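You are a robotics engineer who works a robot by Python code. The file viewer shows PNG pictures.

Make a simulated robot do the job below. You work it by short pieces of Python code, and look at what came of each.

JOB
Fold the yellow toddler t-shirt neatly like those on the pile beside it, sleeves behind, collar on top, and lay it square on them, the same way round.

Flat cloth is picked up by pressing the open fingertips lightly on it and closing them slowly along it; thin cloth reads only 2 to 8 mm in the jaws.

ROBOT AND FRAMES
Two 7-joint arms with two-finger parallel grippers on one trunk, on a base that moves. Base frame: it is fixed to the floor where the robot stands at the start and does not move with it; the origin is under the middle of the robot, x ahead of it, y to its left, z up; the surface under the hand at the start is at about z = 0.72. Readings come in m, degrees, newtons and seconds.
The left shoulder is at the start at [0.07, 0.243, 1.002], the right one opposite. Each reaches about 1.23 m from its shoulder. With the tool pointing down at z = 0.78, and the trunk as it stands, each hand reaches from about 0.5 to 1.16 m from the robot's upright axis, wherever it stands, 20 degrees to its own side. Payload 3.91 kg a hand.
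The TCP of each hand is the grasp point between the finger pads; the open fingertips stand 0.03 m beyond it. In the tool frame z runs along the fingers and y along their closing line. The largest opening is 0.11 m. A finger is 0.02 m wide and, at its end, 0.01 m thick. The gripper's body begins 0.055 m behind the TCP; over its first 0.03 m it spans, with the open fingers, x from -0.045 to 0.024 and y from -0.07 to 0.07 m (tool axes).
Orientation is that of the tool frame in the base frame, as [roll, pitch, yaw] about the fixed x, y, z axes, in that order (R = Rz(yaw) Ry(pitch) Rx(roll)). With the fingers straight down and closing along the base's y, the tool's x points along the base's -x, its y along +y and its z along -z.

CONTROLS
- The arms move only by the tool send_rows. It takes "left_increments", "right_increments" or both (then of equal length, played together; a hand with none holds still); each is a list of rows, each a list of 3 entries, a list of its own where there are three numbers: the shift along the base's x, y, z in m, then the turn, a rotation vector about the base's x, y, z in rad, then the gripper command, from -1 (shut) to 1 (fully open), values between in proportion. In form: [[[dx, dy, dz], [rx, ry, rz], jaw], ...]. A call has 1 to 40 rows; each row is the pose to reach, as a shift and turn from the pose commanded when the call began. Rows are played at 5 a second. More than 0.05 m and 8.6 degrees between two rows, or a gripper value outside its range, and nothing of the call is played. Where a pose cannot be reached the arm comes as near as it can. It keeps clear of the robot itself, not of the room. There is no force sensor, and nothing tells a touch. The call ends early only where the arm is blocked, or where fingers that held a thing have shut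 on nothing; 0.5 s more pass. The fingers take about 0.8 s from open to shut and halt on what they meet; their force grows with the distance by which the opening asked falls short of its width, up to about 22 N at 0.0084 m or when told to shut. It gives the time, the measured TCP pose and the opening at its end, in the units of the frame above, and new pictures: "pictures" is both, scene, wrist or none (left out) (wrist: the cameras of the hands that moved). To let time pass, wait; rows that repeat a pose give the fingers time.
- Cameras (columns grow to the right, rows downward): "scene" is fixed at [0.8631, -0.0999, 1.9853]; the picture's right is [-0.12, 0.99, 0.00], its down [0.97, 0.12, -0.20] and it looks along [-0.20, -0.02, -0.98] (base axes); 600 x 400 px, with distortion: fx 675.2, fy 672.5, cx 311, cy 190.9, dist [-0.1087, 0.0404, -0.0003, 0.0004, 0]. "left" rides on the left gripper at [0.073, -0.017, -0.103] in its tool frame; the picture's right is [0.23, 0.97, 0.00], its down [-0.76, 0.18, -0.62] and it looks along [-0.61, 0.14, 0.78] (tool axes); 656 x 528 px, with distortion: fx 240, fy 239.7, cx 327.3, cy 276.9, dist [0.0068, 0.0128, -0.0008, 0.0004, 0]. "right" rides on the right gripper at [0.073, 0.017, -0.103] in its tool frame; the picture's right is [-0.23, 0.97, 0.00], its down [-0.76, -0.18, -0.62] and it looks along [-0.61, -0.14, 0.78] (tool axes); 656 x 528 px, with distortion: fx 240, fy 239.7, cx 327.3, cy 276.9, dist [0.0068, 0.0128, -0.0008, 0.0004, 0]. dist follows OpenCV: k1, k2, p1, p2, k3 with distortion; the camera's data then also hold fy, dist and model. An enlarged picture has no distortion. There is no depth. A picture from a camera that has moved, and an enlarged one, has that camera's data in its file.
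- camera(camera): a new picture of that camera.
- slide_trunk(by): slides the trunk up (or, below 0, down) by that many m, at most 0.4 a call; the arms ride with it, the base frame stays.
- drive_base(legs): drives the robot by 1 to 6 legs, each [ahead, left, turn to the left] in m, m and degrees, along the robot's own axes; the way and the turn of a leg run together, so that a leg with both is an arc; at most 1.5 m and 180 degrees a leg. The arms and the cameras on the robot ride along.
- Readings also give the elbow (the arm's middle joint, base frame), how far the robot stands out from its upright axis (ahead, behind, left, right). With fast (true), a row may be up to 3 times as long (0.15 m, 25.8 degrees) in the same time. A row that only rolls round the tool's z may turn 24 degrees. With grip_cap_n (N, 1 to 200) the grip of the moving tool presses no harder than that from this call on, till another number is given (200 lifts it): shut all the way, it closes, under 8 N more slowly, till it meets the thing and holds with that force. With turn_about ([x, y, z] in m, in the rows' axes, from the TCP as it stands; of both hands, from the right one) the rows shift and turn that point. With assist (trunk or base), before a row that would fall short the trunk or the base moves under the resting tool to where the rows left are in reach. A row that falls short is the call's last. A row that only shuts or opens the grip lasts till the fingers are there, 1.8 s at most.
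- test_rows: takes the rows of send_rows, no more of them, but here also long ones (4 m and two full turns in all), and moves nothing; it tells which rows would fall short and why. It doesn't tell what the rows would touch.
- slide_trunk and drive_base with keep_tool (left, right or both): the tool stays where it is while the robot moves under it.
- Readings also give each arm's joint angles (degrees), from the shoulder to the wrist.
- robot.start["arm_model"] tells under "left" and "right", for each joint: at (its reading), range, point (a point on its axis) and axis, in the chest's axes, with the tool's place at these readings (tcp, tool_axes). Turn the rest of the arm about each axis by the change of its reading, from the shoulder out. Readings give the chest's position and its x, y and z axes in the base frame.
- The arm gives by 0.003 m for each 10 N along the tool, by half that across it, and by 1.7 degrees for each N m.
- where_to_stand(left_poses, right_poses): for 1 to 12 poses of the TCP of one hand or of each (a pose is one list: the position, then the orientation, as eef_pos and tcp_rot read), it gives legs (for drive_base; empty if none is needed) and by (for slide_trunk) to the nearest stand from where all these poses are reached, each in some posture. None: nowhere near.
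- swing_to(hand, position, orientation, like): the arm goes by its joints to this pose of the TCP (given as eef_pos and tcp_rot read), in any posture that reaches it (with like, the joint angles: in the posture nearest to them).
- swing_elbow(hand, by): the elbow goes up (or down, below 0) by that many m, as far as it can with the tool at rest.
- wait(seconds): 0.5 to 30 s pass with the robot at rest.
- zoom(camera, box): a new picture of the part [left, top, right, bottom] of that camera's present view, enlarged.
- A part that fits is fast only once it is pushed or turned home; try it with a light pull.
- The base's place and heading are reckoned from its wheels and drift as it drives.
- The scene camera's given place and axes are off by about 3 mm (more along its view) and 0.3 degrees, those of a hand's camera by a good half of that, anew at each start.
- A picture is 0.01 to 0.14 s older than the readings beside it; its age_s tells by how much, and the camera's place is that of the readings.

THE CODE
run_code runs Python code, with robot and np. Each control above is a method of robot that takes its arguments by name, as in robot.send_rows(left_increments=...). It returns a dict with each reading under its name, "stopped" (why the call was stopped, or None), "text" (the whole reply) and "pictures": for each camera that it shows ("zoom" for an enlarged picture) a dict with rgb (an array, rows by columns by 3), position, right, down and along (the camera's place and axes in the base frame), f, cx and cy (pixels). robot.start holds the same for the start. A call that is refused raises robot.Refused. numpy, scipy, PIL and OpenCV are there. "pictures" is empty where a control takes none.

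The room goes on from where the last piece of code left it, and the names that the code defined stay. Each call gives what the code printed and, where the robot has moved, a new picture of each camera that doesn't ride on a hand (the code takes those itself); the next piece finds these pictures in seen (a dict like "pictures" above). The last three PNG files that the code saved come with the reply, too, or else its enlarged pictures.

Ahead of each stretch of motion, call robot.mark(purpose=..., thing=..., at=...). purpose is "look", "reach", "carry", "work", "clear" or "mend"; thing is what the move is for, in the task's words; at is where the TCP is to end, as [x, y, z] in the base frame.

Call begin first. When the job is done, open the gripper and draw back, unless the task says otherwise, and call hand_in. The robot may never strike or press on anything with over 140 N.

Request:
begin()

```text
The code runs in /workdir/runs/start0.
clock: 0.0
left_eef_pos: [0.8659, 0.1039, 1.0128]
left_tcp_rot: [179.9, -0.1, 180.0]
left_finger_gap: 0.11
left_joint angles: [105.3, 30.5, -90.5, 83.9, 102.1, -98.2, 54.2]
left_elbow: [0.538, 0.485, 1.13]
right_eef_pos: [0.6465, -0.3603, 0.9978]
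right_tcp_rot: [180.0, -0.1, 180.0]
right_finger_gap: 0.11
right_joint angles: [117.5, 65.7, -100.4, 116.9, 106.2, -97.9, 51.3]
right_elbow: [0.3, -0.72, 1.114]
trunk travel left (down, up): [-0.447, 0.493]
robot x, y, heading: [0.0006, 0.0007, -0.1]
stands out: [0.93, 0.27, 0.57, 0.81]
chest position: [0.0096, -0.002, 1.0013]
chest axes: [[1.0, 0.0001, -0.0096], [-0.0001, 1.0, 0.002], [0.0096, -0.002, 1.0]]
at 0 s; pictures: scene
```

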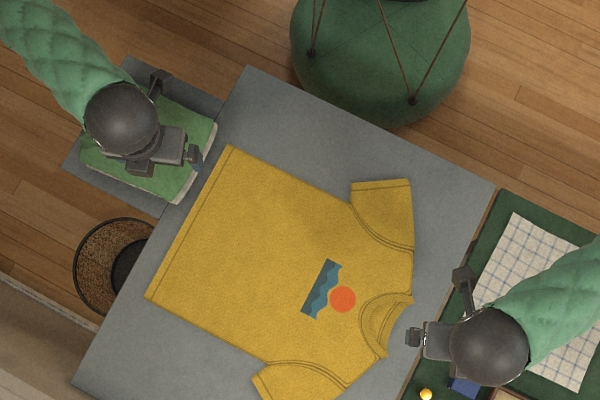

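```python
import cv2, os, json
from PIL import Image
print(robot.start.keys())
print(robot.start['text'])
print(robot.start['arm_model'])
def save(p,name):
    Image.fromarray(p['rgb']).save(name)
P={}
for c in ['scene','left','right']:
    r=robot.camera(camera=c)
    P[c]=r['pictures'][c]
    print(c,{k:v for k,v in P[c].items() if k!='rgb'})
Image.fromarray(P['scene']['rgb']).resize((1500,1000),Image.LANCZOS).save('s.png')
Image.fromarray(P['left']['rgb']).resize((1312,1056),Image.LANCZOS).save('l.png')
Image.fromarray(P['right']['rgb']).resize((1312,1056),Image.LANCZOS).save('r.png')
```

```text
dict_keys(['stopped', 'text', 'clock', 'left_eef_pos', 'left_tcp_rot', 'left_finger_gap', 'left_joint angles', 'left_elbow', 'right_eef_pos', 'right_tcp_rot', 'right_finger_gap', 'right_joint angles', 'right_elbow', 'trunk travel left (down, up)', 'robot x, y, heading', 'stands out', 'chest position', 'chest axes', 'pictures', 'arm_model'])
clock: 0.0
left_eef_pos: [0.8659, 0.1039, 1.0128]
left_tcp_rot: [179.9, -0.1, 180.0]
left_finger_gap: 0.11
left_joint angles: [105.3, 30.5, -90.5, 83.9, 102.1, -98.2, 54.2]
left_elbow: [0.538, 0.485, 1.13]
right_eef_pos: [0.6465, -0.3603, 0.9978]
right_tcp_rot: [180.0, -0.1, 180.0]
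right_finger_gap: 0.11
right_joint angles: [117.5, 65.7, -100.4, 116.9, 106.2, -97.9, 51.3]
right_elbow: [0.3, -0.72, 1.114]
trunk travel left (down, up): [-0.447, 0.493]
robot x, y, heading: [0.0006, 0.0007, -0.1]
stands out: [0.93, 0.27, 0.57, 0.81]
chest position: [0.0096, -0.002, 1.0013]
chest axes: [[1.0, 0.0001, -0.0096], [-0.0001, 1.0, 0.002], [0.0096, -0.002, 1.0]]
{'left': {'at': [105.3, 30.49, -90.53, 83.91, 102.09, -98.21, 54.22], 'range': [[-66.0, 170.0], [-23.0, 147.0], [-147.0, 147.0], [2.0, 144.0], [-164.0, 164.0], [-115.0, 115.0], [-172.0, 172.0]], 'point': [[0.0604, 0.1579, 0.001], [0.0604, 0.2446, 0.0008], [0.1949, 0.3269, 0.0388], [0.5269, 0.4872, 0.1324], [0.6476, 0.3811, 0.1654], [0.843, 0.1086, 0.2181], [0.8439, 0.1084, 0.1631]], 'axis': [[0.0, -1.0, 0.002], [-0.2731, 0.002, 0.962], [-0.829, -0.5078, -0.2343], [0.2685, 0.006, -0.9633], [-0.5757, 0.8028, -0.1554], [-0.8114, -0.5843, -0.0124], [-0.0175, 0.0031, 0.9998]], 'slides': [False, False, False, False, False, False, False], 'tcp': [0.8463, 0.108, 0.0281], 'tool_axes': [[-0.9998, 0.0004, -0.0175], [0.0005, 1.0, -0.0031], [0.0175, -0.0031, -0.9998]]}, 'right': {'at': [117.53, 65.72, -100.37, 116.91, 106.25, -97.91, 51.29], 'range': [[-66.0, 170.0], [-23.0, 147.0], [-147.0, 147.0], [2.0, 144.0], [-164.0, 164.0], [-115.0, 115.0], [-172.0, 172.0]], 'point': [[0.0604, -0.1538, 0.0016], [0.0604, -0.2404, 0.0018], [0.1192, -0.3883, 0.0335], [0.2891, -0.7182, 0.1172], [0.4143, -0.618, 0.1514], [0.6237, -0.3554, 0.2008], [0.6247, -0.3557, 0.1458]], 'axis': [[0.0, -1.0, 0.002], [0.4706, -0.0018, -0.8823], [0.3627, -0.9112, 0.1954], [-0.3182, 0.0759, 0.945], [0.6169, 0.7735, 0.1456], [0.7801, -0.6254, 0.0169], [0.0182, -0.0042, -0.9998]], 'slides': [False, False, False, False, False, False, False], 'tcp':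 [0.6272, -0.3562, 0.0108], 'tool_axes': [[-0.9998, 0.0, -0.0182], [0.0001, 1.0, -0.0042], [0.0182, -0.0042, -0.9998]]}}
scene {'position': array([ 0.8631, -0.0999,  1.9853]), 'right': array([-0.1231,  0.9924,  0.    ]), 'down': array([ 0.9723,  0.1206, -0.2001]), 'along': array([-0.1986, -0.0246, -0.9798]), 'f': 675.2, 'cx': 311.0, 'cy': 190.9, 'fy': 672.5, 'dist': array([-0.1087,  0.0404, -0.0003,  0.0004,  0.    ]), 'model': 'radial', 'age_s': 0.044}
left {'position': array([0.7943, 0.0872, 1.1155]), 'right': array([-0.2274,  0.9738,  0.0014]), 'down': array([0.762 , 0.1771, 0.6229]), 'along': array([ 0.6064,  0.1427, -0.7823]), 'f': 240.0, 'cx': 327.3, 'cy': 276.9, 'fy': 239.7, 'dist': array([ 0.0068,  0.0128, -0.0008,  0.0004,  0.    ]), 'model': 'radial', 'age_s': 0.028}
right {'position': array([ 0.5739, -0.3431,  1.1009]), 'right': array([0.2267, 0.974 , 0.    ]), 'down': array([ 0.7618, -0.1773,  0.6231]), 'along': array([ 0.6069, -0.1412, -0.7821]), 'f': 240.0, 'cx': 327.3, 'cy': 276.9, 'fy': 239.7, 'dist': array([ 0.0068,  0.0128, -0.0008,  0.0004,  0.    ]), 'model': 'radial', 'age_s': 0.024}
at 0 s; pictures: s.png, l.png, r.png
```

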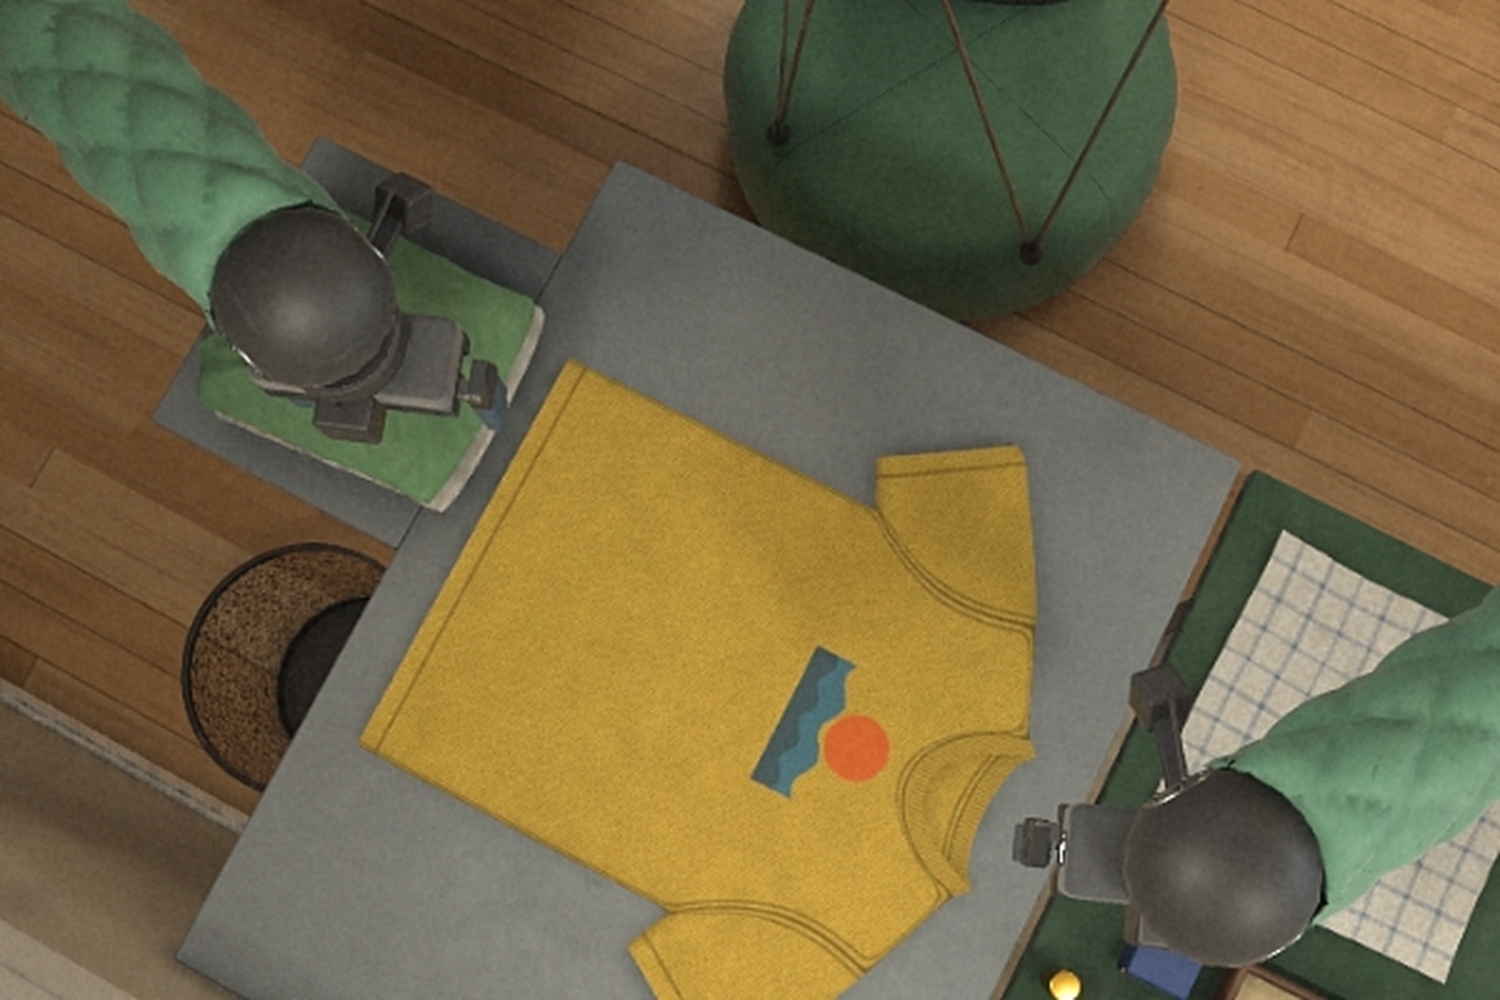

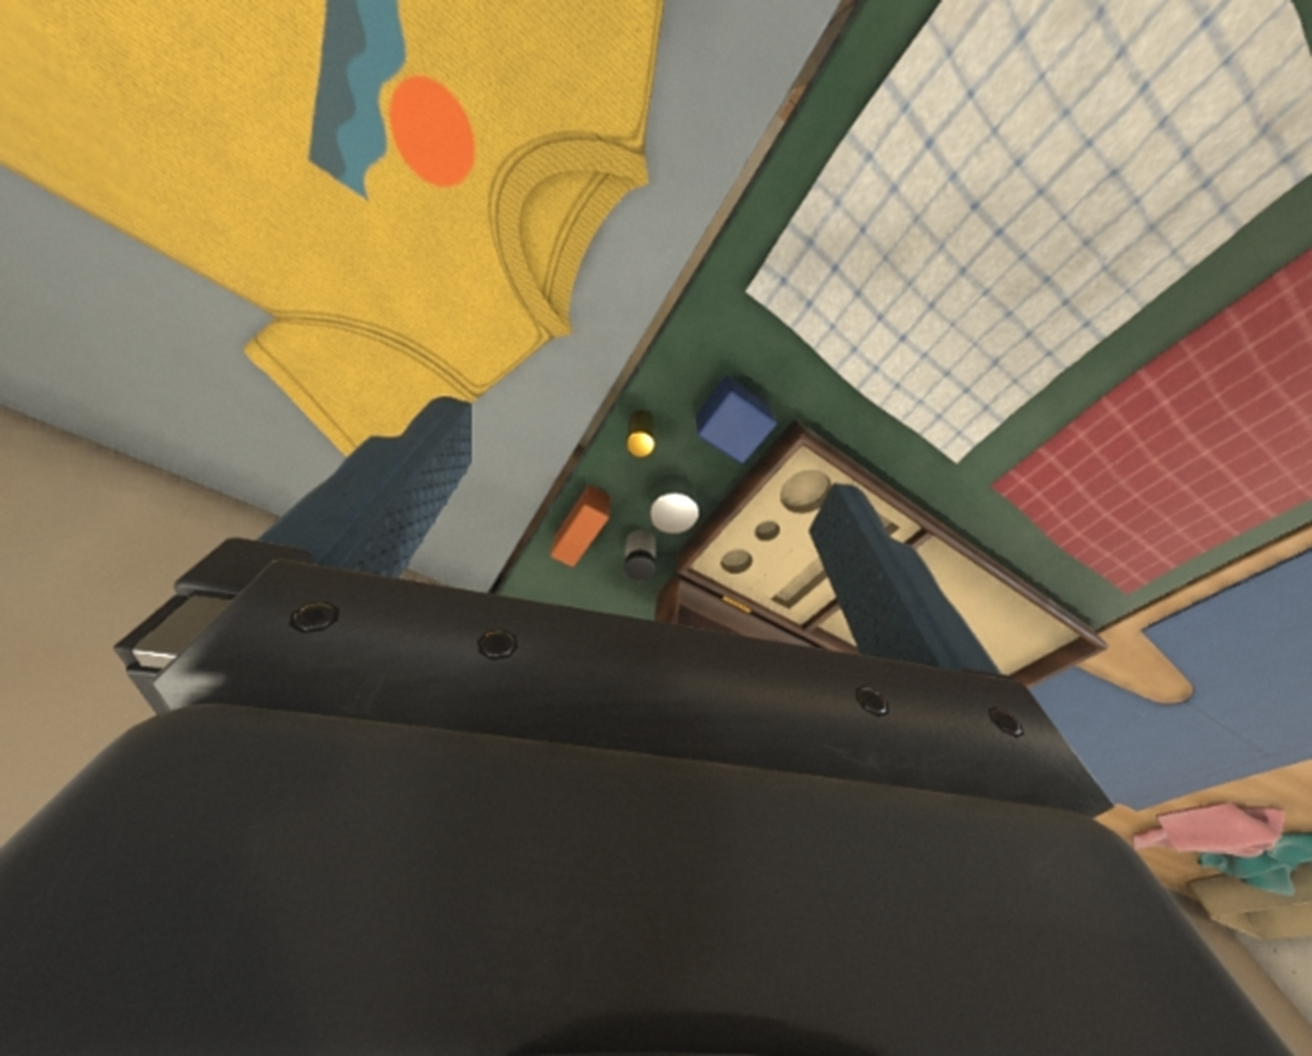

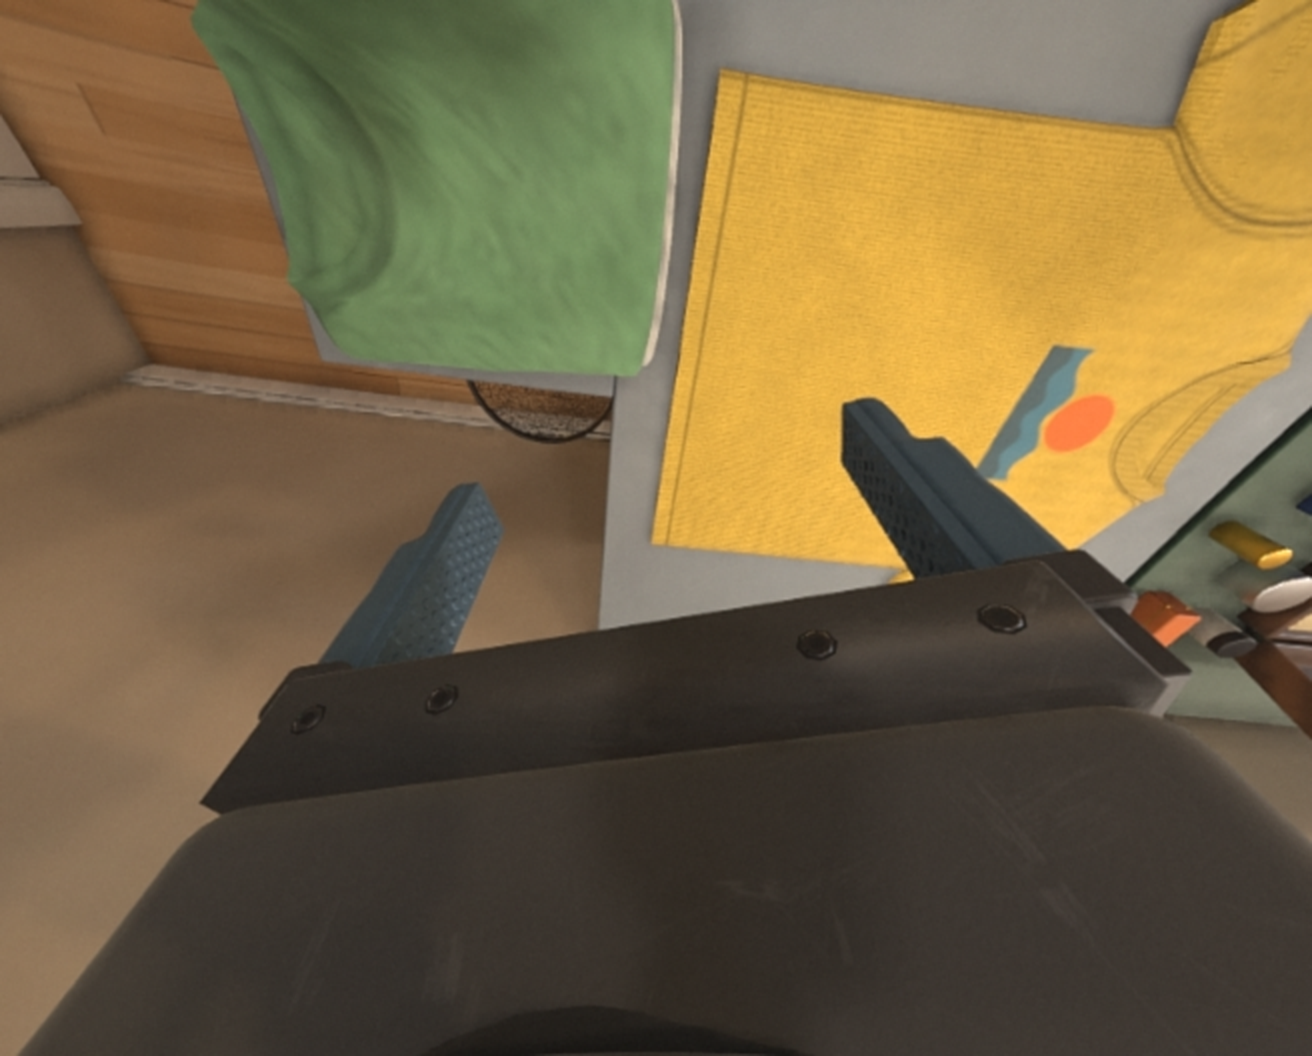

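```python
def camR(p): return np.array([p['right'],p['down'],p['along']],float)
def Kd(p):
    K=np.array([[p['f'],0,p['cx']],[0,p.get('fy',p['f']),p['cy']],[0,0,1]],float)
    d=np.array(p.get('dist',np.zeros(5)),float) if p.get('dist',None) is not None else np.zeros(5)
    return K,d
def ray(p,u,v):
    K,d=Kd(p)
    x=cv2.undistortPoints(np.array([[[u,v]]],float),K,d)[0,0]
    r=camR(p).T@np.array([x[0],x[1],1.]); return r/np.linalg.norm(r)
def onz(p,u,v,z=0.72):
    r=ray(p,u,v); o=np.array(p['position']); return o+r*(z-o[2])/r[2]
def proj(p,X):
    X=np.atleast_2d(np.array(X,float)); K,d=Kd(p)
    c=(X-np.array(p['position']))@camR(p).T
    z=np.where(c[:,2]>1e-3,c[:,2],np.nan)
    x=c[:,0]/z;y=c[:,1]/z;r2=x*x+y*y
    k=1+d[0]*r2+d[1]*r2**2+d[4]*r2**3
    xd=x*k+2*d[2]*x*y+d[3]*(r2+2*x*x); yd=y*k+d[2]*(r2+2*y*y)+2*d[3]*x*y
    return np.stack([K[0,0]*xd+K[0,2],K[1,1]*yd+K[1,2]],1)
def tri(obs):
    A=np.zeros((3,3));b=np.zeros(3)
    for p,u,v in obs:
        r=ray(p,u,v);M=np.eye(3)-np.outer(r,r);A+=M;b+=M@np.array(p['position'])
    X=np.linalg.solve(A,b)
    return X,[np.round(proj(p,X)[0]-[u,v],1).tolist() for p,u,v in obs]
for nm,obs in {
 'hem near':[(P['scene'],570/2.5-.3,359/2.5-.3),(P['right'],721/2-.25,70/2-.25)],
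 'hem far':[(P['scene'],360/2.5-.3,743/2.5-.3),(P['right'],652/2-.25,543/2-.25)],
 'sun':[(P['scene'],856/2.5-.3,747/2.5-.3),(P['right'],1080/2-.25,423/2-.25),(P['left'],432/2-.25,131/2-.25)],
 'collar far':[(P['scene'],970/2.5-.3,889/2.5-.3),(P['right'],1164/2-.25,495/2-.25),(P['left'],570/2-.25,333/2-.25)],
 'collar near':[(P['scene'],1035/2.5-.3,757/2.5-.3),(P['right'],1287/2-.25,368/2-.25),(P['left'],648/2-.25,183/2-.25)],
 'far sleeve tip':[(P['scene'],628/2.5-.3,947/2.5-.3),(P['left'],245/2-.25,351/2-.25)],
 'pile far fold corner':[(P['scene'],430/2.5-.3,504/2.5-.3),(P['right'],638/2-.25,374/2-.25)],
 'pile tbl corner':[(P['scene'],152/2.5-.3,416/2.5-.3),(P['right'],322/2-.25,361/2-.25)],
}.items():
    print(nm,*tri(obs))
for nm,(u,v) in {'tblA':(618,160),'tblB':(1240,464),'tblC':(178,958),'ext1':(320,138),'ext2':(152,416),'ext3':(397,548),'ext4':(562,254)}.items():
    print(nm,onz(P['scene'],u/2.5-.3,v/2.5-.3))
z=robot.zoom(camera='scene',box=[50,40,250,240])
Image.fromarray(z['pictures']['zoom']['rgb']).save('z.png')
print(z['pictures']['zoom']['rgb'].shape)
```

```text
hem near [ 0.54274617 -0.30047413  0.75092314] [[-0.8, 1.0], [1.1, -3.6]]
hem far [ 0.84673067 -0.41186831  0.73172184] [[1.3, 0.0], [-1.1, 0.5]]
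sun [ 0.80679128 -0.04786166  0.72950007] [[0.7, 2.0], [0.3, -0.9], [-2.2, -3.2]]
collar far [0.89939909 0.04538324 0.72792682] [[-0.1, 1.9], [1.5, -0.7], [-0.9, -1.8]]
collar near [0.79915589 0.08351832 0.72489753] [[-0.1, 2.5], [2.0, -1.3], [-0.5, -3.3]]
far sleeve tip [ 0.97101798 -0.19528888  0.72511932] [[0.7, 1.7], [-1.8, -2.3]]
pile far fold corner [ 0.67051703 -0.37749216  0.78794224] [[0.4, -0.0], [-0.5, 0.3]]
pile tbl corner [ 0.62362177 -0.61529431  0.72979283] [[2.1, 2.3], [-4.9, -1.4]]
tblA [ 0.3637991  -0.29095601  0.72      ]
tblB [0.5517662  0.22086857 0.72      ]
tblC [ 1.0217044  -0.52690435  0.72      ]
ext1 [ 0.37279013 -0.53401191  0.72      ]
ext2 [ 0.6176881  -0.62429038  0.72      ]
ext3 [ 0.6967835  -0.41365634  0.72      ]
ext4 [ 0.4478321 -0.3234103  0.72     ]
(396, 600, 3)
at 0 s; pictures: z.png
```

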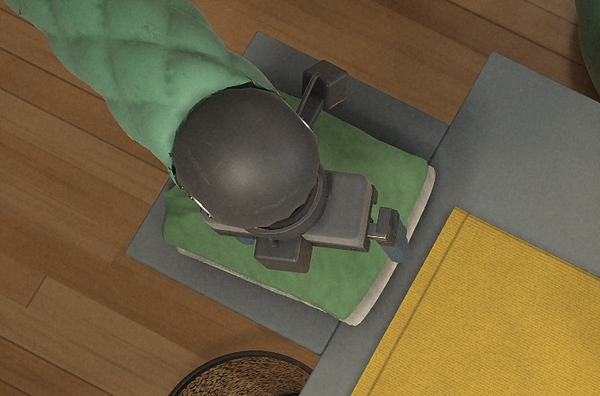

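```python
TH=np.radians(-19.8)
U=np.array([np.cos(TH),np.sin(TH),0]);V=np.array([-np.sin(TH),np.cos(TH),0]);Zv=np.array([0,0,1.])
def W(u,v,z): return U*u+V*v+Zv*z
def T(X): X=np.array(X); return np.array([X@U,X@V,X[2]])
def ortho(p,z=0.725,ur=(0.35,1.25),vr=(-0.48,0.48),s=1200,grid=True):
    # picture: right = +v (robot's left), down = +u (away from robot), like scene cam
    us=np.arange(ur[0],ur[1],1/s);vs=np.arange(vr[0],vr[1],1/s)
    vv,uu=np.meshgrid(vs,us)
    X=uu.reshape(-1,1)*U+vv.reshape(-1,1)*V+z*Zv
    px=np.nan_to_num(proj(p,X),nan=-10).astype(np.float32)
    im=cv2.remap(p['rgb'],px[:,0].reshape(uu.shape),px[:,1].reshape(uu.shape),cv2.INTER_CUBIC)
    im=np.ascontiguousarray(im)
    if grid:
        ov=im.copy()
        for u in np.arange(np.ceil(ur[0]*20)/20,ur[1],0.05):
            y=int(round((u-ur[0])*s));cv2.line(ov,(0,y),(im.shape[1],y),(255,255,255),1);cv2.putText(im,'%.2f'%u,(2,y-2),0,0.45,(255,255,255),1);cv2.putText(ov,'%.2f'%u,(2,y-2),0,0.45,(255,255,255),1)
        for v in np.arange(np.ceil(vr[0]*20)/20,vr[1],0.05):
            x=int(round((v-vr[0])*s));cv2.line(ov,(x,0),(x,im.shape[0]),(255,255,255),1);cv2.putText(im,'%.2f'%v,(x+2,12),0,0.45,(255,255,255),1);cv2.putText(ov,'%.2f'%v,(x+2,12),0,0.45,(255,255,255),1)
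        im=cv2.addWeighted(im,0.7,ov,0.3,0)
    return im
def sv(im,n): Image.fromarray(im).save(n)
sv(ortho(P['scene']),'os.png');sv(ortho(P['left']),'ol.png');sv(ortho(P['right']),'or.png')
print(T(robot.start['left_eef_pos']),T(robot.start['right_eef_pos']))
```

```text
[0.77951379 0.39107068 1.0128    ] [ 0.73032669 -0.12000528  0.9978    ]
at 0 s; pictures: os.png, ol.png, or.png
```

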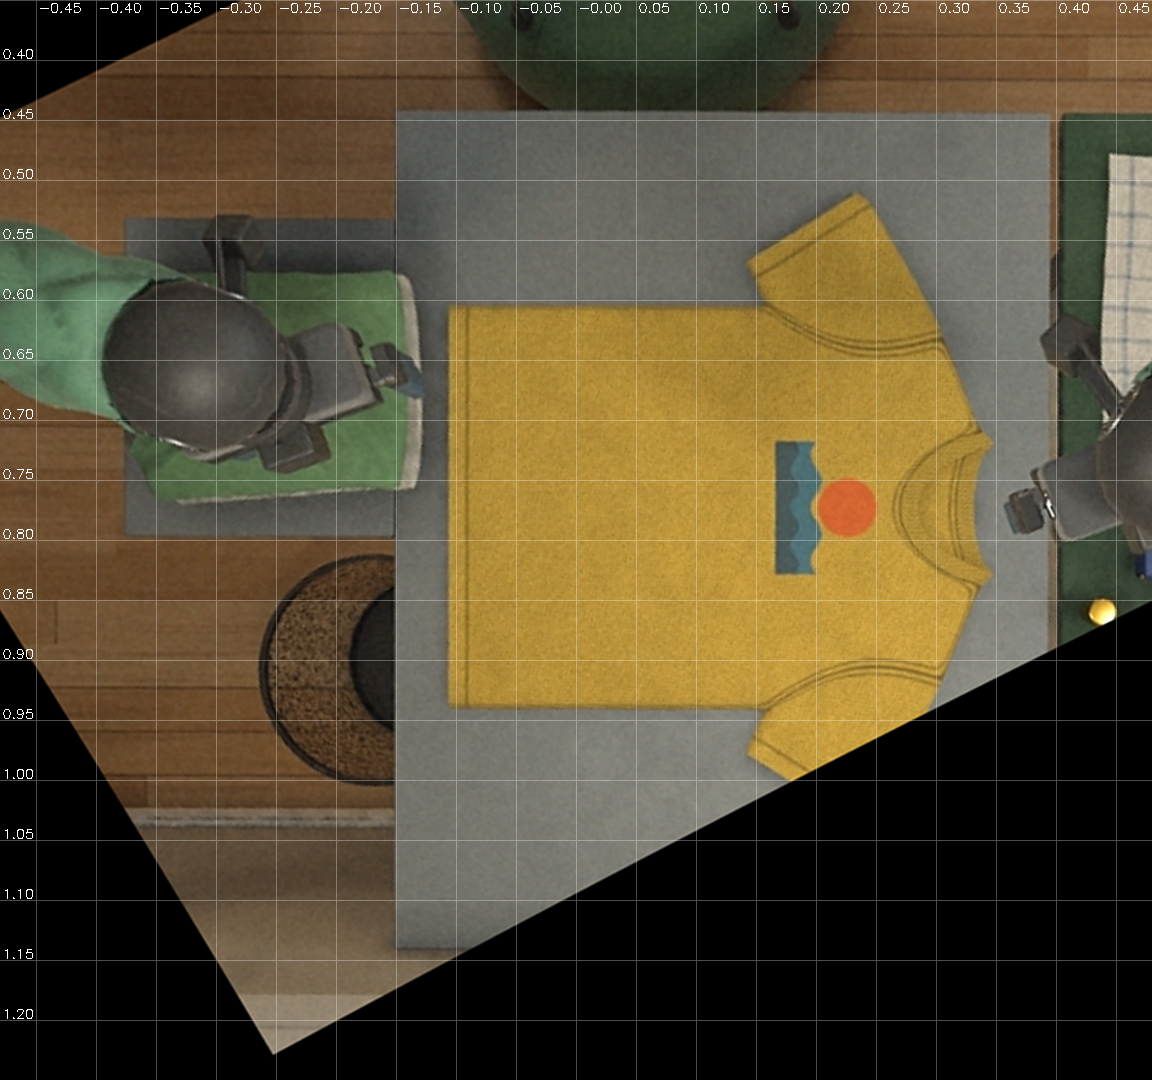

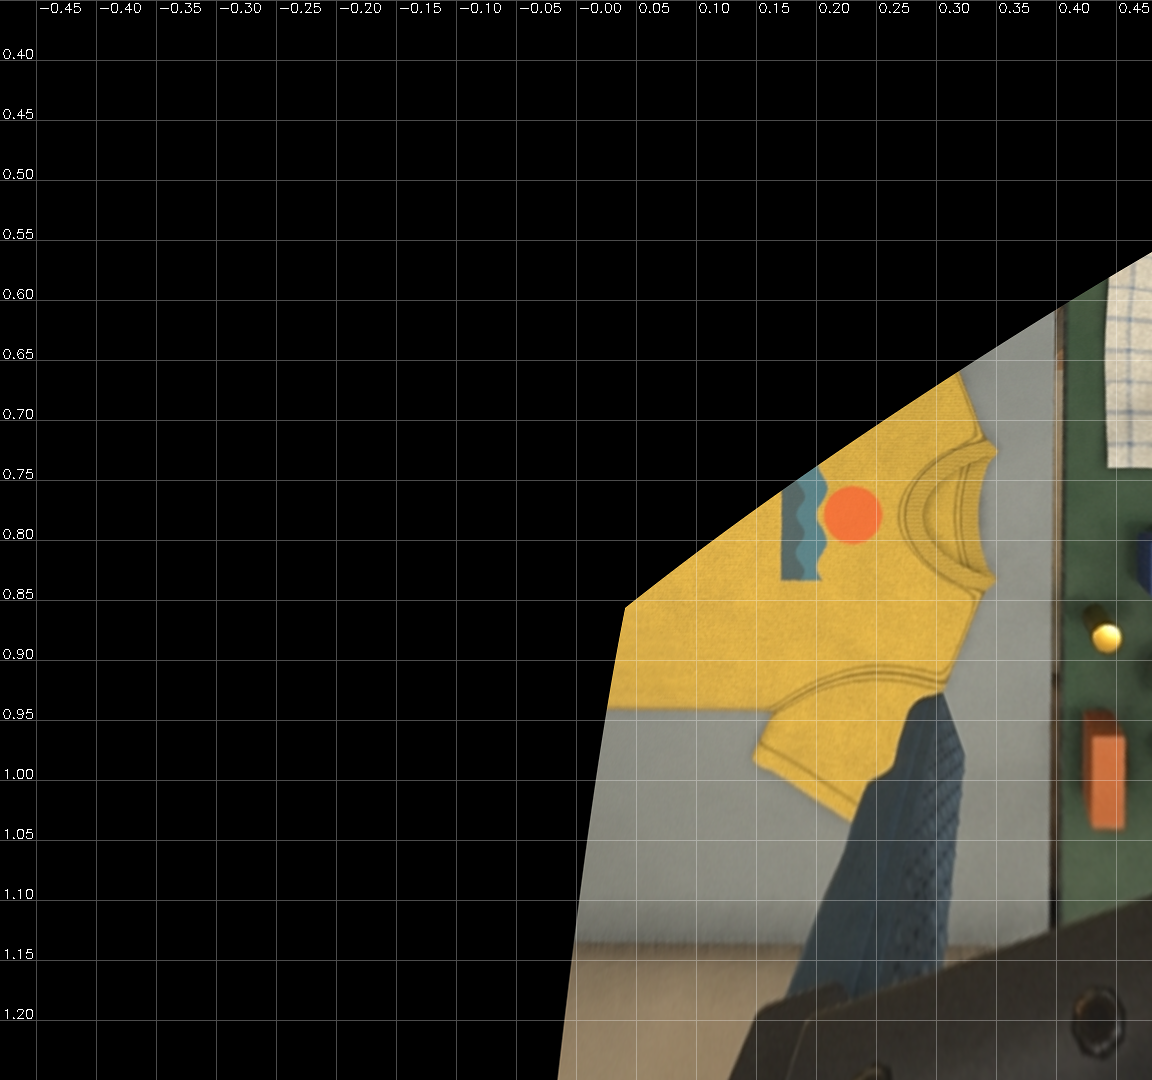

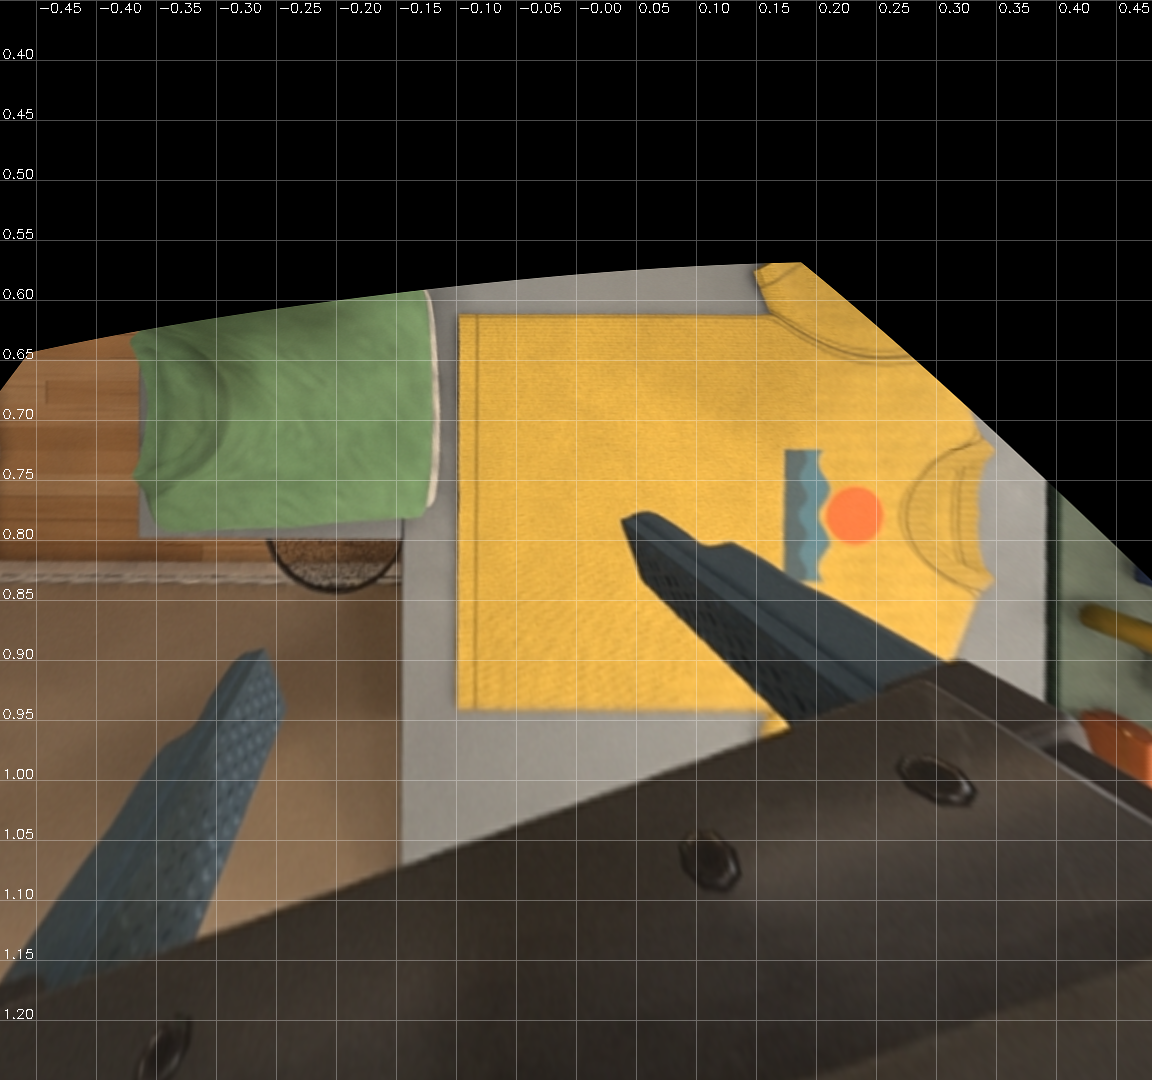

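```python
z1=robot.zoom(camera='left',box=[220,40,360,200])['pictures']['zoom']
z2=robot.zoom(camera='right',box=[80,0,400,220])['pictures']['zoom']
z3=robot.zoom(camera='scene',box=[150,100,250,220])['pictures']['zoom']
for z,n in [(z1,'z1.png'),(z2,'z2.png'),(z3,'z3.png')]:
    im=Image.fromarray(z['rgb']);print(im.size,{k:v for k,v in z.items() if k!='rgb'});im.resize((im.size[0]*2,im.size[1]*2),Image.LANCZOS).save(n)
```

```text
(656, 527) {'position': array([0.7943, 0.0872, 1.1155]), 'right': array([-0.2274,  0.9738,  0.0014]), 'down': array([0.762 , 0.1771, 0.6229]), 'along': array([ 0.6064,  0.1427, -0.7823]), 'f': 812.8, 'cx': 453.8, 'cy': 787.1, 'age_s': 0.028}
(656, 527) {'position': array([ 0.5739, -0.3431,  1.1009]), 'right': array([0.2267, 0.974 , 0.    ]), 'down': array([ 0.7618, -0.1773,  0.6231]), 'along': array([ 0.6069, -0.1412, -0.7821]), 'f': 500.2, 'cx': 504.8, 'cy': 561.4, 'age_s': 0.024}
(600, 396) {'position': array([ 0.8631, -0.0999,  1.9853]), 'right': array([-0.1231,  0.9924,  0.    ]), 'down': array([ 0.9723,  0.1206, -0.2001]), 'along': array([-0.1986, -0.0246, -0.9798]), 'f': 2201.6, 'cx': 664.1, 'cy': 299.8, 'age_s': 0.044}
at 0 s; pictures: z1.png, z2.png, z3.png
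```

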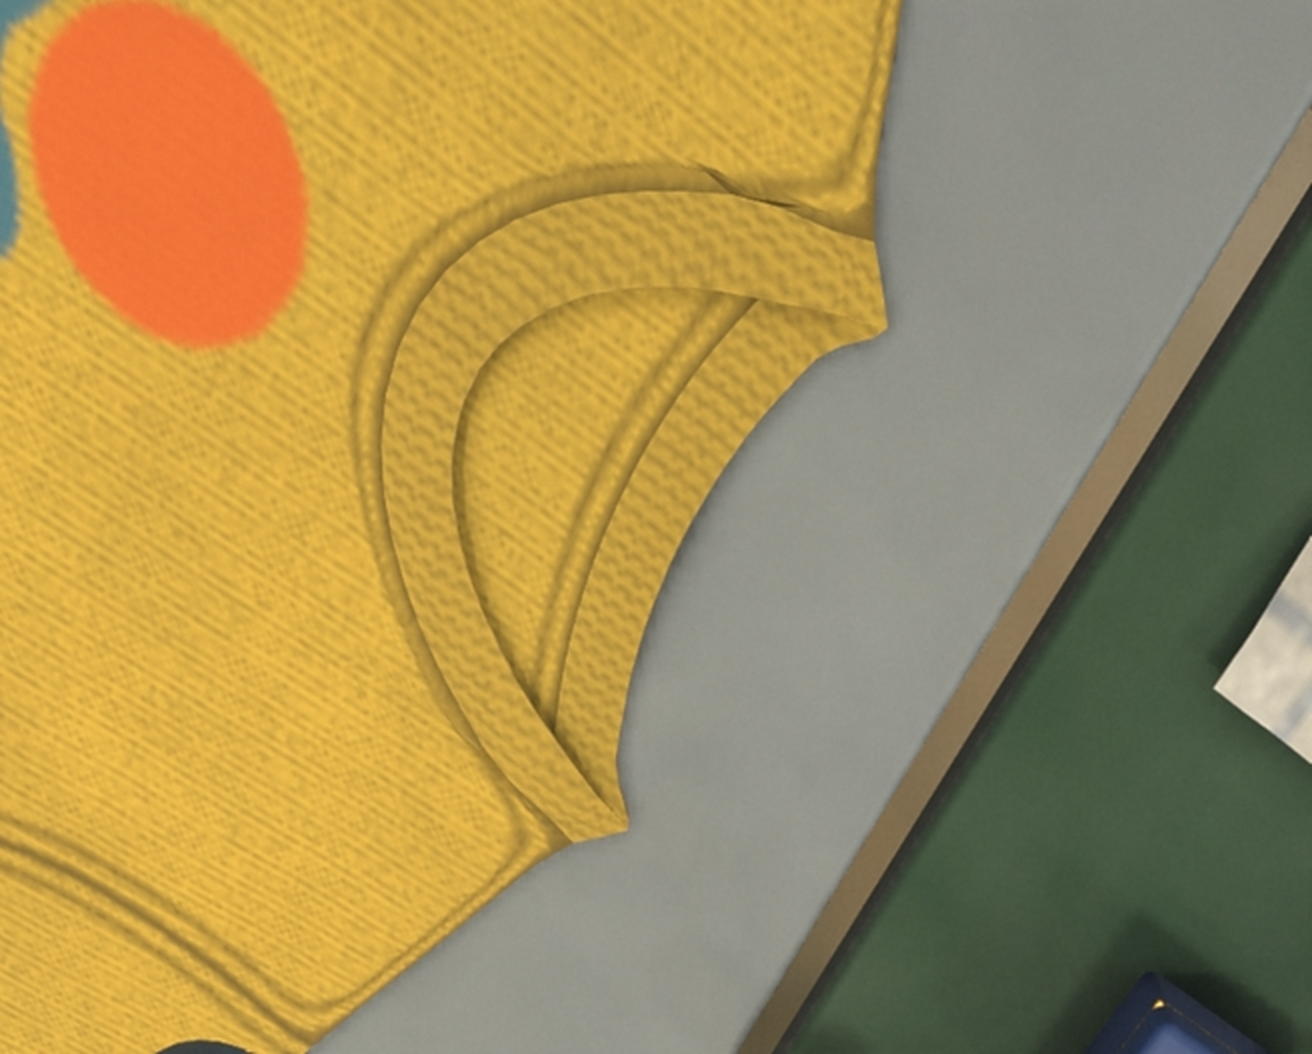

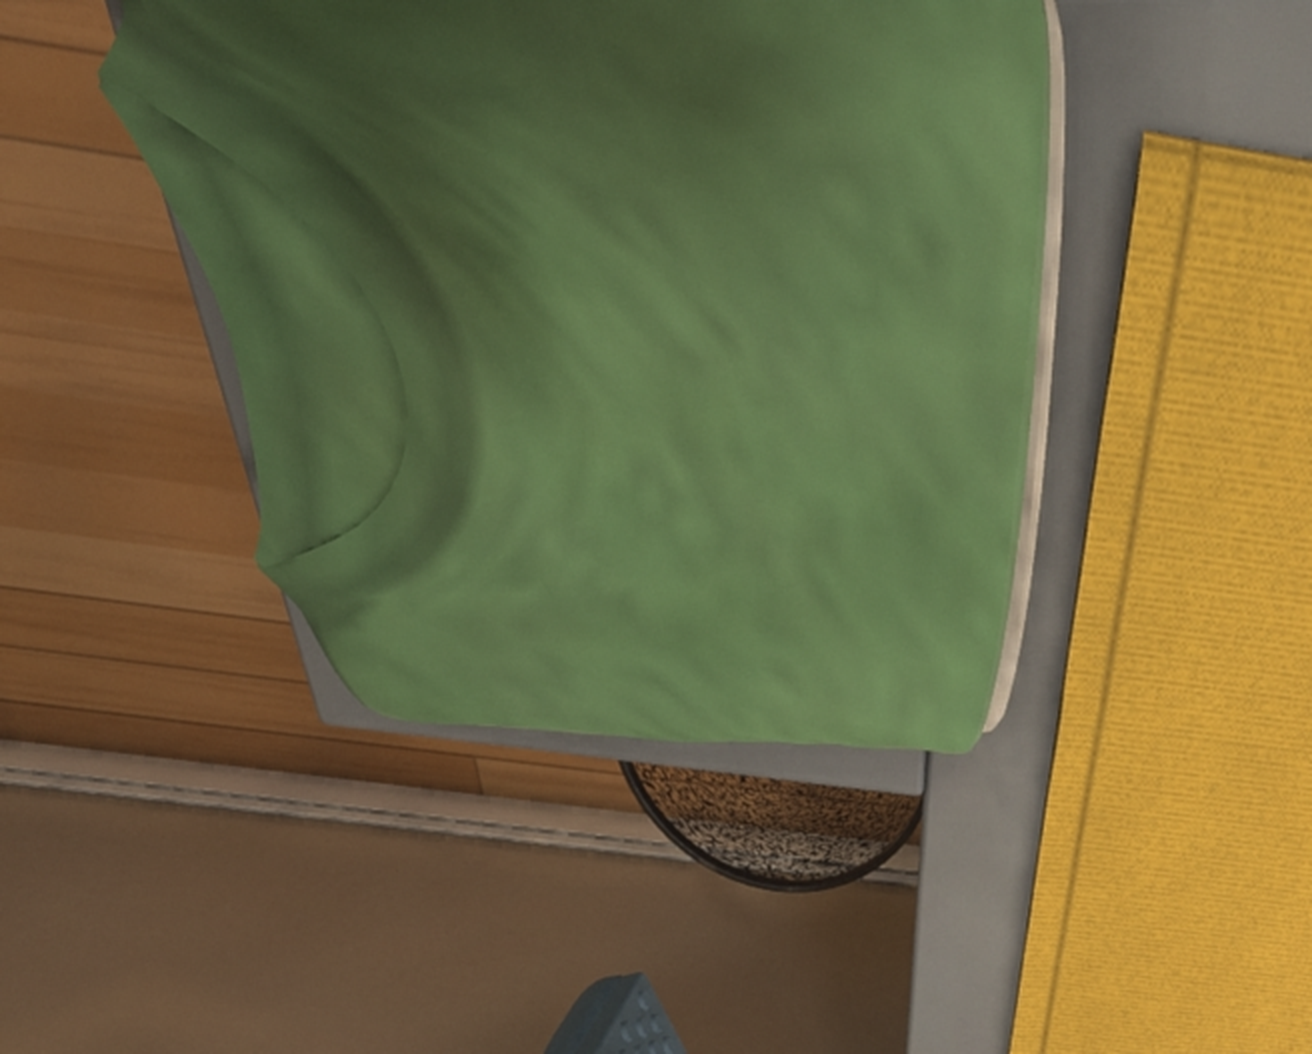

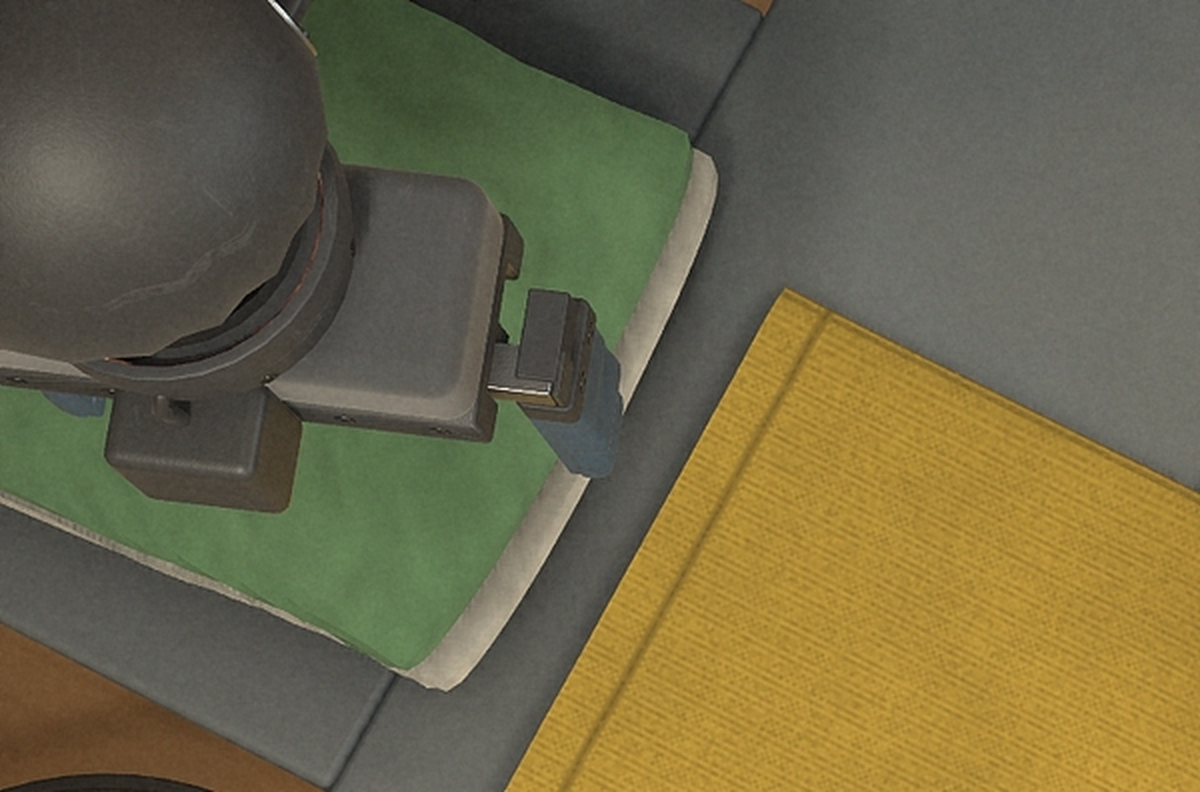

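```python
from scipy.spatial.transform import Rotation as Rot, Slerp
def Rtool(xdir,tilt_axis=None,tilt=0):
    # fingers down, tool x (camera side) along xdir; then tilted about a base-frame axis
    x=np.array(xdir,float);x/=np.linalg.norm(x);z=np.array([0,0,-1.]);y=np.cross(z,x)
    R=Rot.from_matrix(np.stack([x,y,z],1))
    if tilt_axis is not None: R=Rot.from_rotvec(np.array(tilt_axis)*np.radians(tilt))*R
    return R
def jaw(g): return float(np.clip(g/0.11*2-1,-1,1))
CMD={h:dict(p=np.array(robot.start[h+'_eef_pos'],float),R=Rot.from_euler('xyz',robot.start[h+'_tcp_rot'],degrees=True),g=0.11) for h in ['left','right']}
def tip2tcp(tip,R): return np.array(tip)-R.apply([0,0,0.03])
def rows_of(h,poses):
    c=CMD[h]
    return [[(np.array(p)-c['p']).tolist(),(R*c['R'].inv()).as_rotvec().tolist(),jaw(g)] for p,R,g in poses]
def chk(h,poses):
    p0,R0=CMD[h]['p'],CMD[h]['R'];md=0;ma=0
    for p,R,g in poses:
        md=max(md,np.linalg.norm(p-p0));ma=max(ma,np.degrees((R*R0.inv()).magnitude()));p0,R0=p,R
    return round(md,4),round(ma,2)
LAST={}
def report(r):
    print('t',r['clock'],'stopped',r['stopped'])
    for h in ['left','right']:
        R=Rot.from_euler('xyz',r[h+'_tcp_rot'],degrees=True);p=np.array(r[h+'_eef_pos'])
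        print(h,'tip uvz',np.round(T(p+R.apply([0,0,.03])),4),'err',np.round(T(p-CMD[h]['p'])*1000,1),'rot err',round(np.degrees((R*CMD[h]['R'].inv()).magnitude()),2),'gap',r[h+'_finger_gap'],'J',r[h+'_joint angles'],'elbow',np.round(T(r[h+'_elbow']),2))
def go(L=None,Rr=None,test=False,**kw):
    a={}
    if L is not None: a['left_increments']=rows_of('left',L);print('L',len(L),chk('left',L))
    if Rr is not None: a['right_increments']=rows_of('right',Rr);print('R',len(Rr),chk('right',Rr))
    if test:
        r=robot.test_rows(**a);print(r['text']);return r
    r=robot.send_rows(**a,**kw)
    for h,ps in [('left',L),('right',Rr)]:
        if ps is not None: CMD[h]=dict(p=np.array(ps[-1][0]),R=ps[-1][1],g=ps[-1][2])
    LAST['r']=r;report(r)
    if r['stopped'] or 'short' in r['text']: print(r['text'])
    return r
def ease(n,k=0.6):
    t=np.arange(1,n+1)/n
    return (1-k)*t+k*(0.5-0.5*np.cos(np.pi*t))
def seg(a,b,n,k=0.6,bump=0):
    s=Slerp([0,1],Rot.concatenate([a[1],b[1]]))
    return [(a[0]+(b[0]-a[0])*t+Zv*bump*np.sin(np.pi*t),s(min(t,1.)),a[2]+(b[2]-a[2])*t) for t in ease(n,k)]
def cur(h): return (CMD[h]['p'].copy(),CMD[h]['R'],CMD[h]['g'])
def pose(u,v,ztip,R,g): return (tip2tcp(W(u,v,ztip),R),R,g)
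RL=Rtool(V);RR=Rtool(-V)
L=seg(cur('left'),pose(0.867,0.305,0.78,RL,0.05),18)
Rr=seg(cur('right'),pose(0.867,-0.083,0.78,RR,0.05),18)
go(L,Rr,test=True)
# later poses
for (u,z,t) in [(0.867,0.725,0),(0.95,1.12,0),(0.58,0.735,-35)]:
    print(u,z,t)
    go([pose(u,0.305,z,Rtool(V,V,t),0.05)],[pose(u,-0.083,z,Rtool(-V,V,t),0.05)],test=True)
print(T(Rtool(V,V,-35).apply([0,0,1])))
```

```text
L 18 (np.float64(0.0176), np.float64(8.16))
R 18 (np.float64(0.0175), np.float64(5.22))
every row is in reach
0.867 0.725 0
L 1 (np.float64(0.2855), np.float64(109.8))
R 1 (np.float64(0.2811), np.float64(70.2))
every row is in reach
0.95 1.12 0
L 1 (np.float64(0.2352), np.float64(109.8))
R 1 (np.float64(0.2698), np.float64(70.2))
every row is in reach
0.58 0.735 -35
L 1 (np.float64(0.3442), np.float64(113.5))
R 1 (np.float64(0.2936), np.float64(77.45))
right hand would fall short: row 1 (row 1: joint 4 at its end (1 is at the shoulder); short by 0.078 m and 21.0 degrees; the last pose is in reach with the trunk moved by 0.15 m; with assist the robot looks for a place from which the rows are in reach)
[ 5.73576436e-01  1.98489059e-17 -8.19152044e-01]
at 0 s; pictures: scene
```

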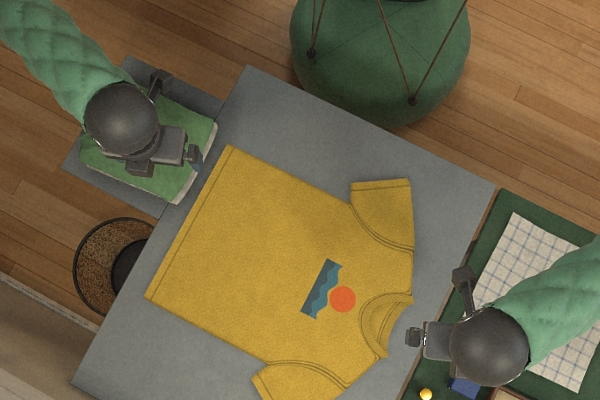

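```python
def tst(Lp,Rp):
    a={}
    if Lp is not None:a['left_increments']=rows_of('left',Lp)
    if Rp is not None:a['right_increments']=rows_of('right',Rp)
    try: return robot.test_rows(**a)['text']
    except robot.Refused as e: return 'REF '+str(e)
for u in [0.60,0.63,0.66,0.69]:
    for t in [-20,-30,-40]:
        print(u,t,tst([pose(u,0.305,0.735,Rtool(V,V,t),0.05)],[pose(u,-0.083,0.735,Rtool(-V,V,t),0.05)])[:130])
# half fold: left far, right near
print('half')
for v,t,z in [(0.31,0,0.725),(0.12,0,0.93),(-0.1,30,0.745),(-0.14,-30,0.78),(-0.37,0,1.0),(-0.37,30,0.79)]:
    print(v,t,tst([pose(0.75,v,z,Rtool(U,U,t),0.05)],[pose(0.60,v,z,Rtool(-U,U,t),0.05)])[:300])
print(T(Rtool(U,U,30).apply([0,0,1])))
```

```text
0.6 -20 every row is in reach
0.6 -30 right hand would fall short: row 1 (row 1: joint 4 at its end (1 is at the shoulder); short by 0.04 m and 10.0 degrees; the last p
0.6 -40 right hand would fall short: row 1 (row 1: joint 4 at its end (1 is at the shoulder); short by 0.072 m and 20.0 degrees; the last 
0.63 -20 every row is in reach
0.63 -30 every row is in reach
0.63 -40 right hand would fall short: row 1 (row 1: joint 4 at its end (1 is at the shoulder); short by 0.038 m and 11.0 degrees; the last 
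0.66 -20 every row is in reach
0.66 -30 every row is in reach
0.66 -40 every row is in reach
0.69 -20 every row is in reach
0.69 -30 every row is in reach
0.69 -40 every row is in reach
half
0.31 0 left hand would fall short: row 1 (row 1: joint 3, 7 at its end (1 is at the shoulder); short by 0.055 m and 32.0 degrees; another posture of the arm reaches the last pose; with assist the robot looks for a place from which the rows are in reach)
0.12 0 left hand would fall short: row 1 (row 1: joint 3, 7 at its end (1 is at the shoulder); short by 0.049 m and 28.0 degrees; another posture of the arm reaches the last pose; with assist the robot looks for a place from which the rows are in reach)
-0.1 30 left hand would fall short: row 1 (row 1: joint 6, 7 at its end (1 is at the shoulder); short by 0.223 m and 64.0 degrees; the last pose is in reach with the trunk moved by 0.05 m; with assist the robot looks for a place from which the rows are in reach)
-0.14 -30 left hand would fall short: row 1 (row 1: joint 5, 7 at its end (1 is at the shoulder); short by 0.109 m and 32.0 degrees; the last pose is in reach with the trunk moved by 0.05 m; with assist the robot looks for a place from which the rows are in reach)
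-0.37 0 left hand would fall short: row 1 (row 1: the arm would meet the robot's body; short by 0.248 m and 53.0 degrees; no clear posture reaches the last pose from here; it does with the base 0.141 m ahead and -0.141 to the left and the trunk moved by 0.15; with assist the robot looks for a place from whi
-0.37 30 left hand would fall short: row 1 (row 1: the arm would meet the robot's body; short by 0.337 m and 67.0 degrees; no clear posture reaches the last pose from here; it does with the base 0.0 m ahead and -0.3 to the left; with assist the robot looks for a place from which the rows are in reach)
[-3.60834762e-17  5.00000000e-01 -8.66025404e-01]
at 0 s; pictures: scene
```

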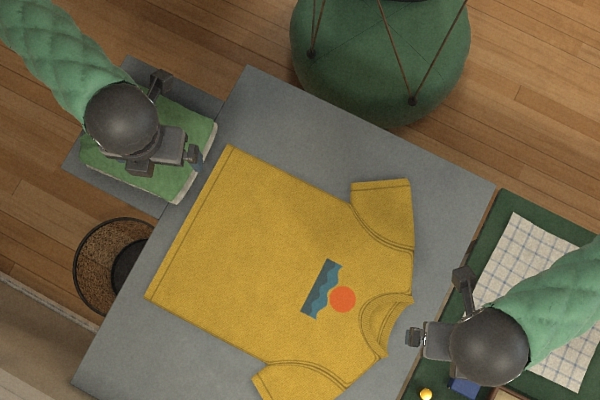

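```python
def virt(ps,turn,du=0,dv=0):
    Q=Rot.from_euler('z',-turn,degrees=True);o=U*du+V*dv
    return [(Q.apply(p-o),Q*R,g) for p,R,g in ps]
def yawdir(a): return np.cos(np.radians(a))*U+np.sin(np.radians(a))*V
for turn,du,dv in [(-20,0,0),(-30,0,0),(-20,0,-0.1)]:
  print('=== stand',turn,du,dv)
  for nm,Lp,Rp in [
    ('grasp',[pose(0.867,0.305,0.725,Rtool(V),.05)],[pose(0.867,-0.083,0.725,Rtool(-V),.05)]),
    ('high',[pose(0.97,0.305,1.12,Rtool(V),.05)],[pose(0.97,-0.083,1.12,Rtool(-V),.05)]),
    ('lay',[pose(0.6,0.305,0.735,Rtool(V,V,-35),.05)],[pose(0.6,-0.083,0.735,Rtool(-V,V,-35),.05)]),
    ]+[('half %.2f %d cam %s'%(v,t,c),[pose(0.75,v,z,Rtool(-U if c=='in' else U,U,t),.05)] if c=='in' else [pose(0.8,0.3,0.9,Rtool(V),.05),pose(0.75,v,z,Rtool(U,U,t),.05)],[pose(0.60,v,z,Rtool(-U,U,t),.05)]*(1 if c=='in' else 2)) for c in ['in','out'] for v,t,z in [(0.31,0,0.725),(-0.1,30,0.745),(-0.14,-30,0.78),(-0.37,0,1.0),(-0.37,30,0.79)]]:
    print(nm,'|',tst(virt(Lp,turn,du,dv),virt(Rp,turn,du,dv))[:200])
```

```text
=== stand -20 0 0
grasp | every row is in reach
high | every row is in reach
lay | every row is in reach
half 0.31 0 cam in | every row is in reach
half -0.10 30 cam in | every row is in reach
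half -0.14 -30 cam in | every row is in reach
half -0.37 0 cam in | every row is in reach
half -0.37 30 cam in | left hand would fall short: row 1 (row 1: the arm would meet the robot's body; short by 0.018 m and 1.0 degrees; no clear posture reaches the last pose from here; it does with the base 0.0 m ahead and
half 0.31 0 cam out | every row is in reach
half -0.10 30 cam out | every row is in reach
half -0.14 -30 cam out | every row is in reach
half -0.37 0 cam out | every row is in reach
half -0.37 30 cam out | left hand would fall short: row 2 (row 2: the arm would meet the robot's body; short by 0.025 m and 3.0 degrees; no clear posture reaches the last pose from here; it does with the base 0.0 m ahead and
=== stand -30 0 0
grasp | every row is in reach
high | every row is in reach
lay | left hand would fall short: row 1 (row 1: joint 4 at its end (1 is at the shoulder); short by 0.034 m and 6.0 degrees; the last pose is in reach with the trunk moved by 0.05 m; with assist the robot l
half 0.31 0 cam in | every row is in reach
half -0.10 30 cam in | every row is in reach
half -0.14 -30 cam in | every row is in reach
half -0.37 0 cam in | every row is in reach
half -0.37 30 cam in | every row is in reach
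half 0.31 0 cam out | every row is in reach
half -0.10 30 cam out | every row is in reach
half -0.14 -30 cam out | every row is in reach
half -0.37 0 cam out | every row is in reach
half -0.37 30 cam out | every row is in reach
=== stand -20 0 -0.1
grasp | every row is in reach
high | every row is in reach
lay | every row is in reach
half 0.31 0 cam in | every row is in reach
half -0.10 30 cam in | every row is in reach
half -0.14 -30 cam in | every row is in reach
half -0.37 0 cam in | every row is in reach
half -0.37 30 cam in | every row is in reach
half 0.31 0 cam out | every row is in reach
half -0.10 30 cam out | every row is in reach
half -0.14 -30 cam out | every row is in reach
half -0.37 0 cam out | every row is in reach
half -0.37 30 cam out | every row is in reach
at 0 s; pictures: scene
```

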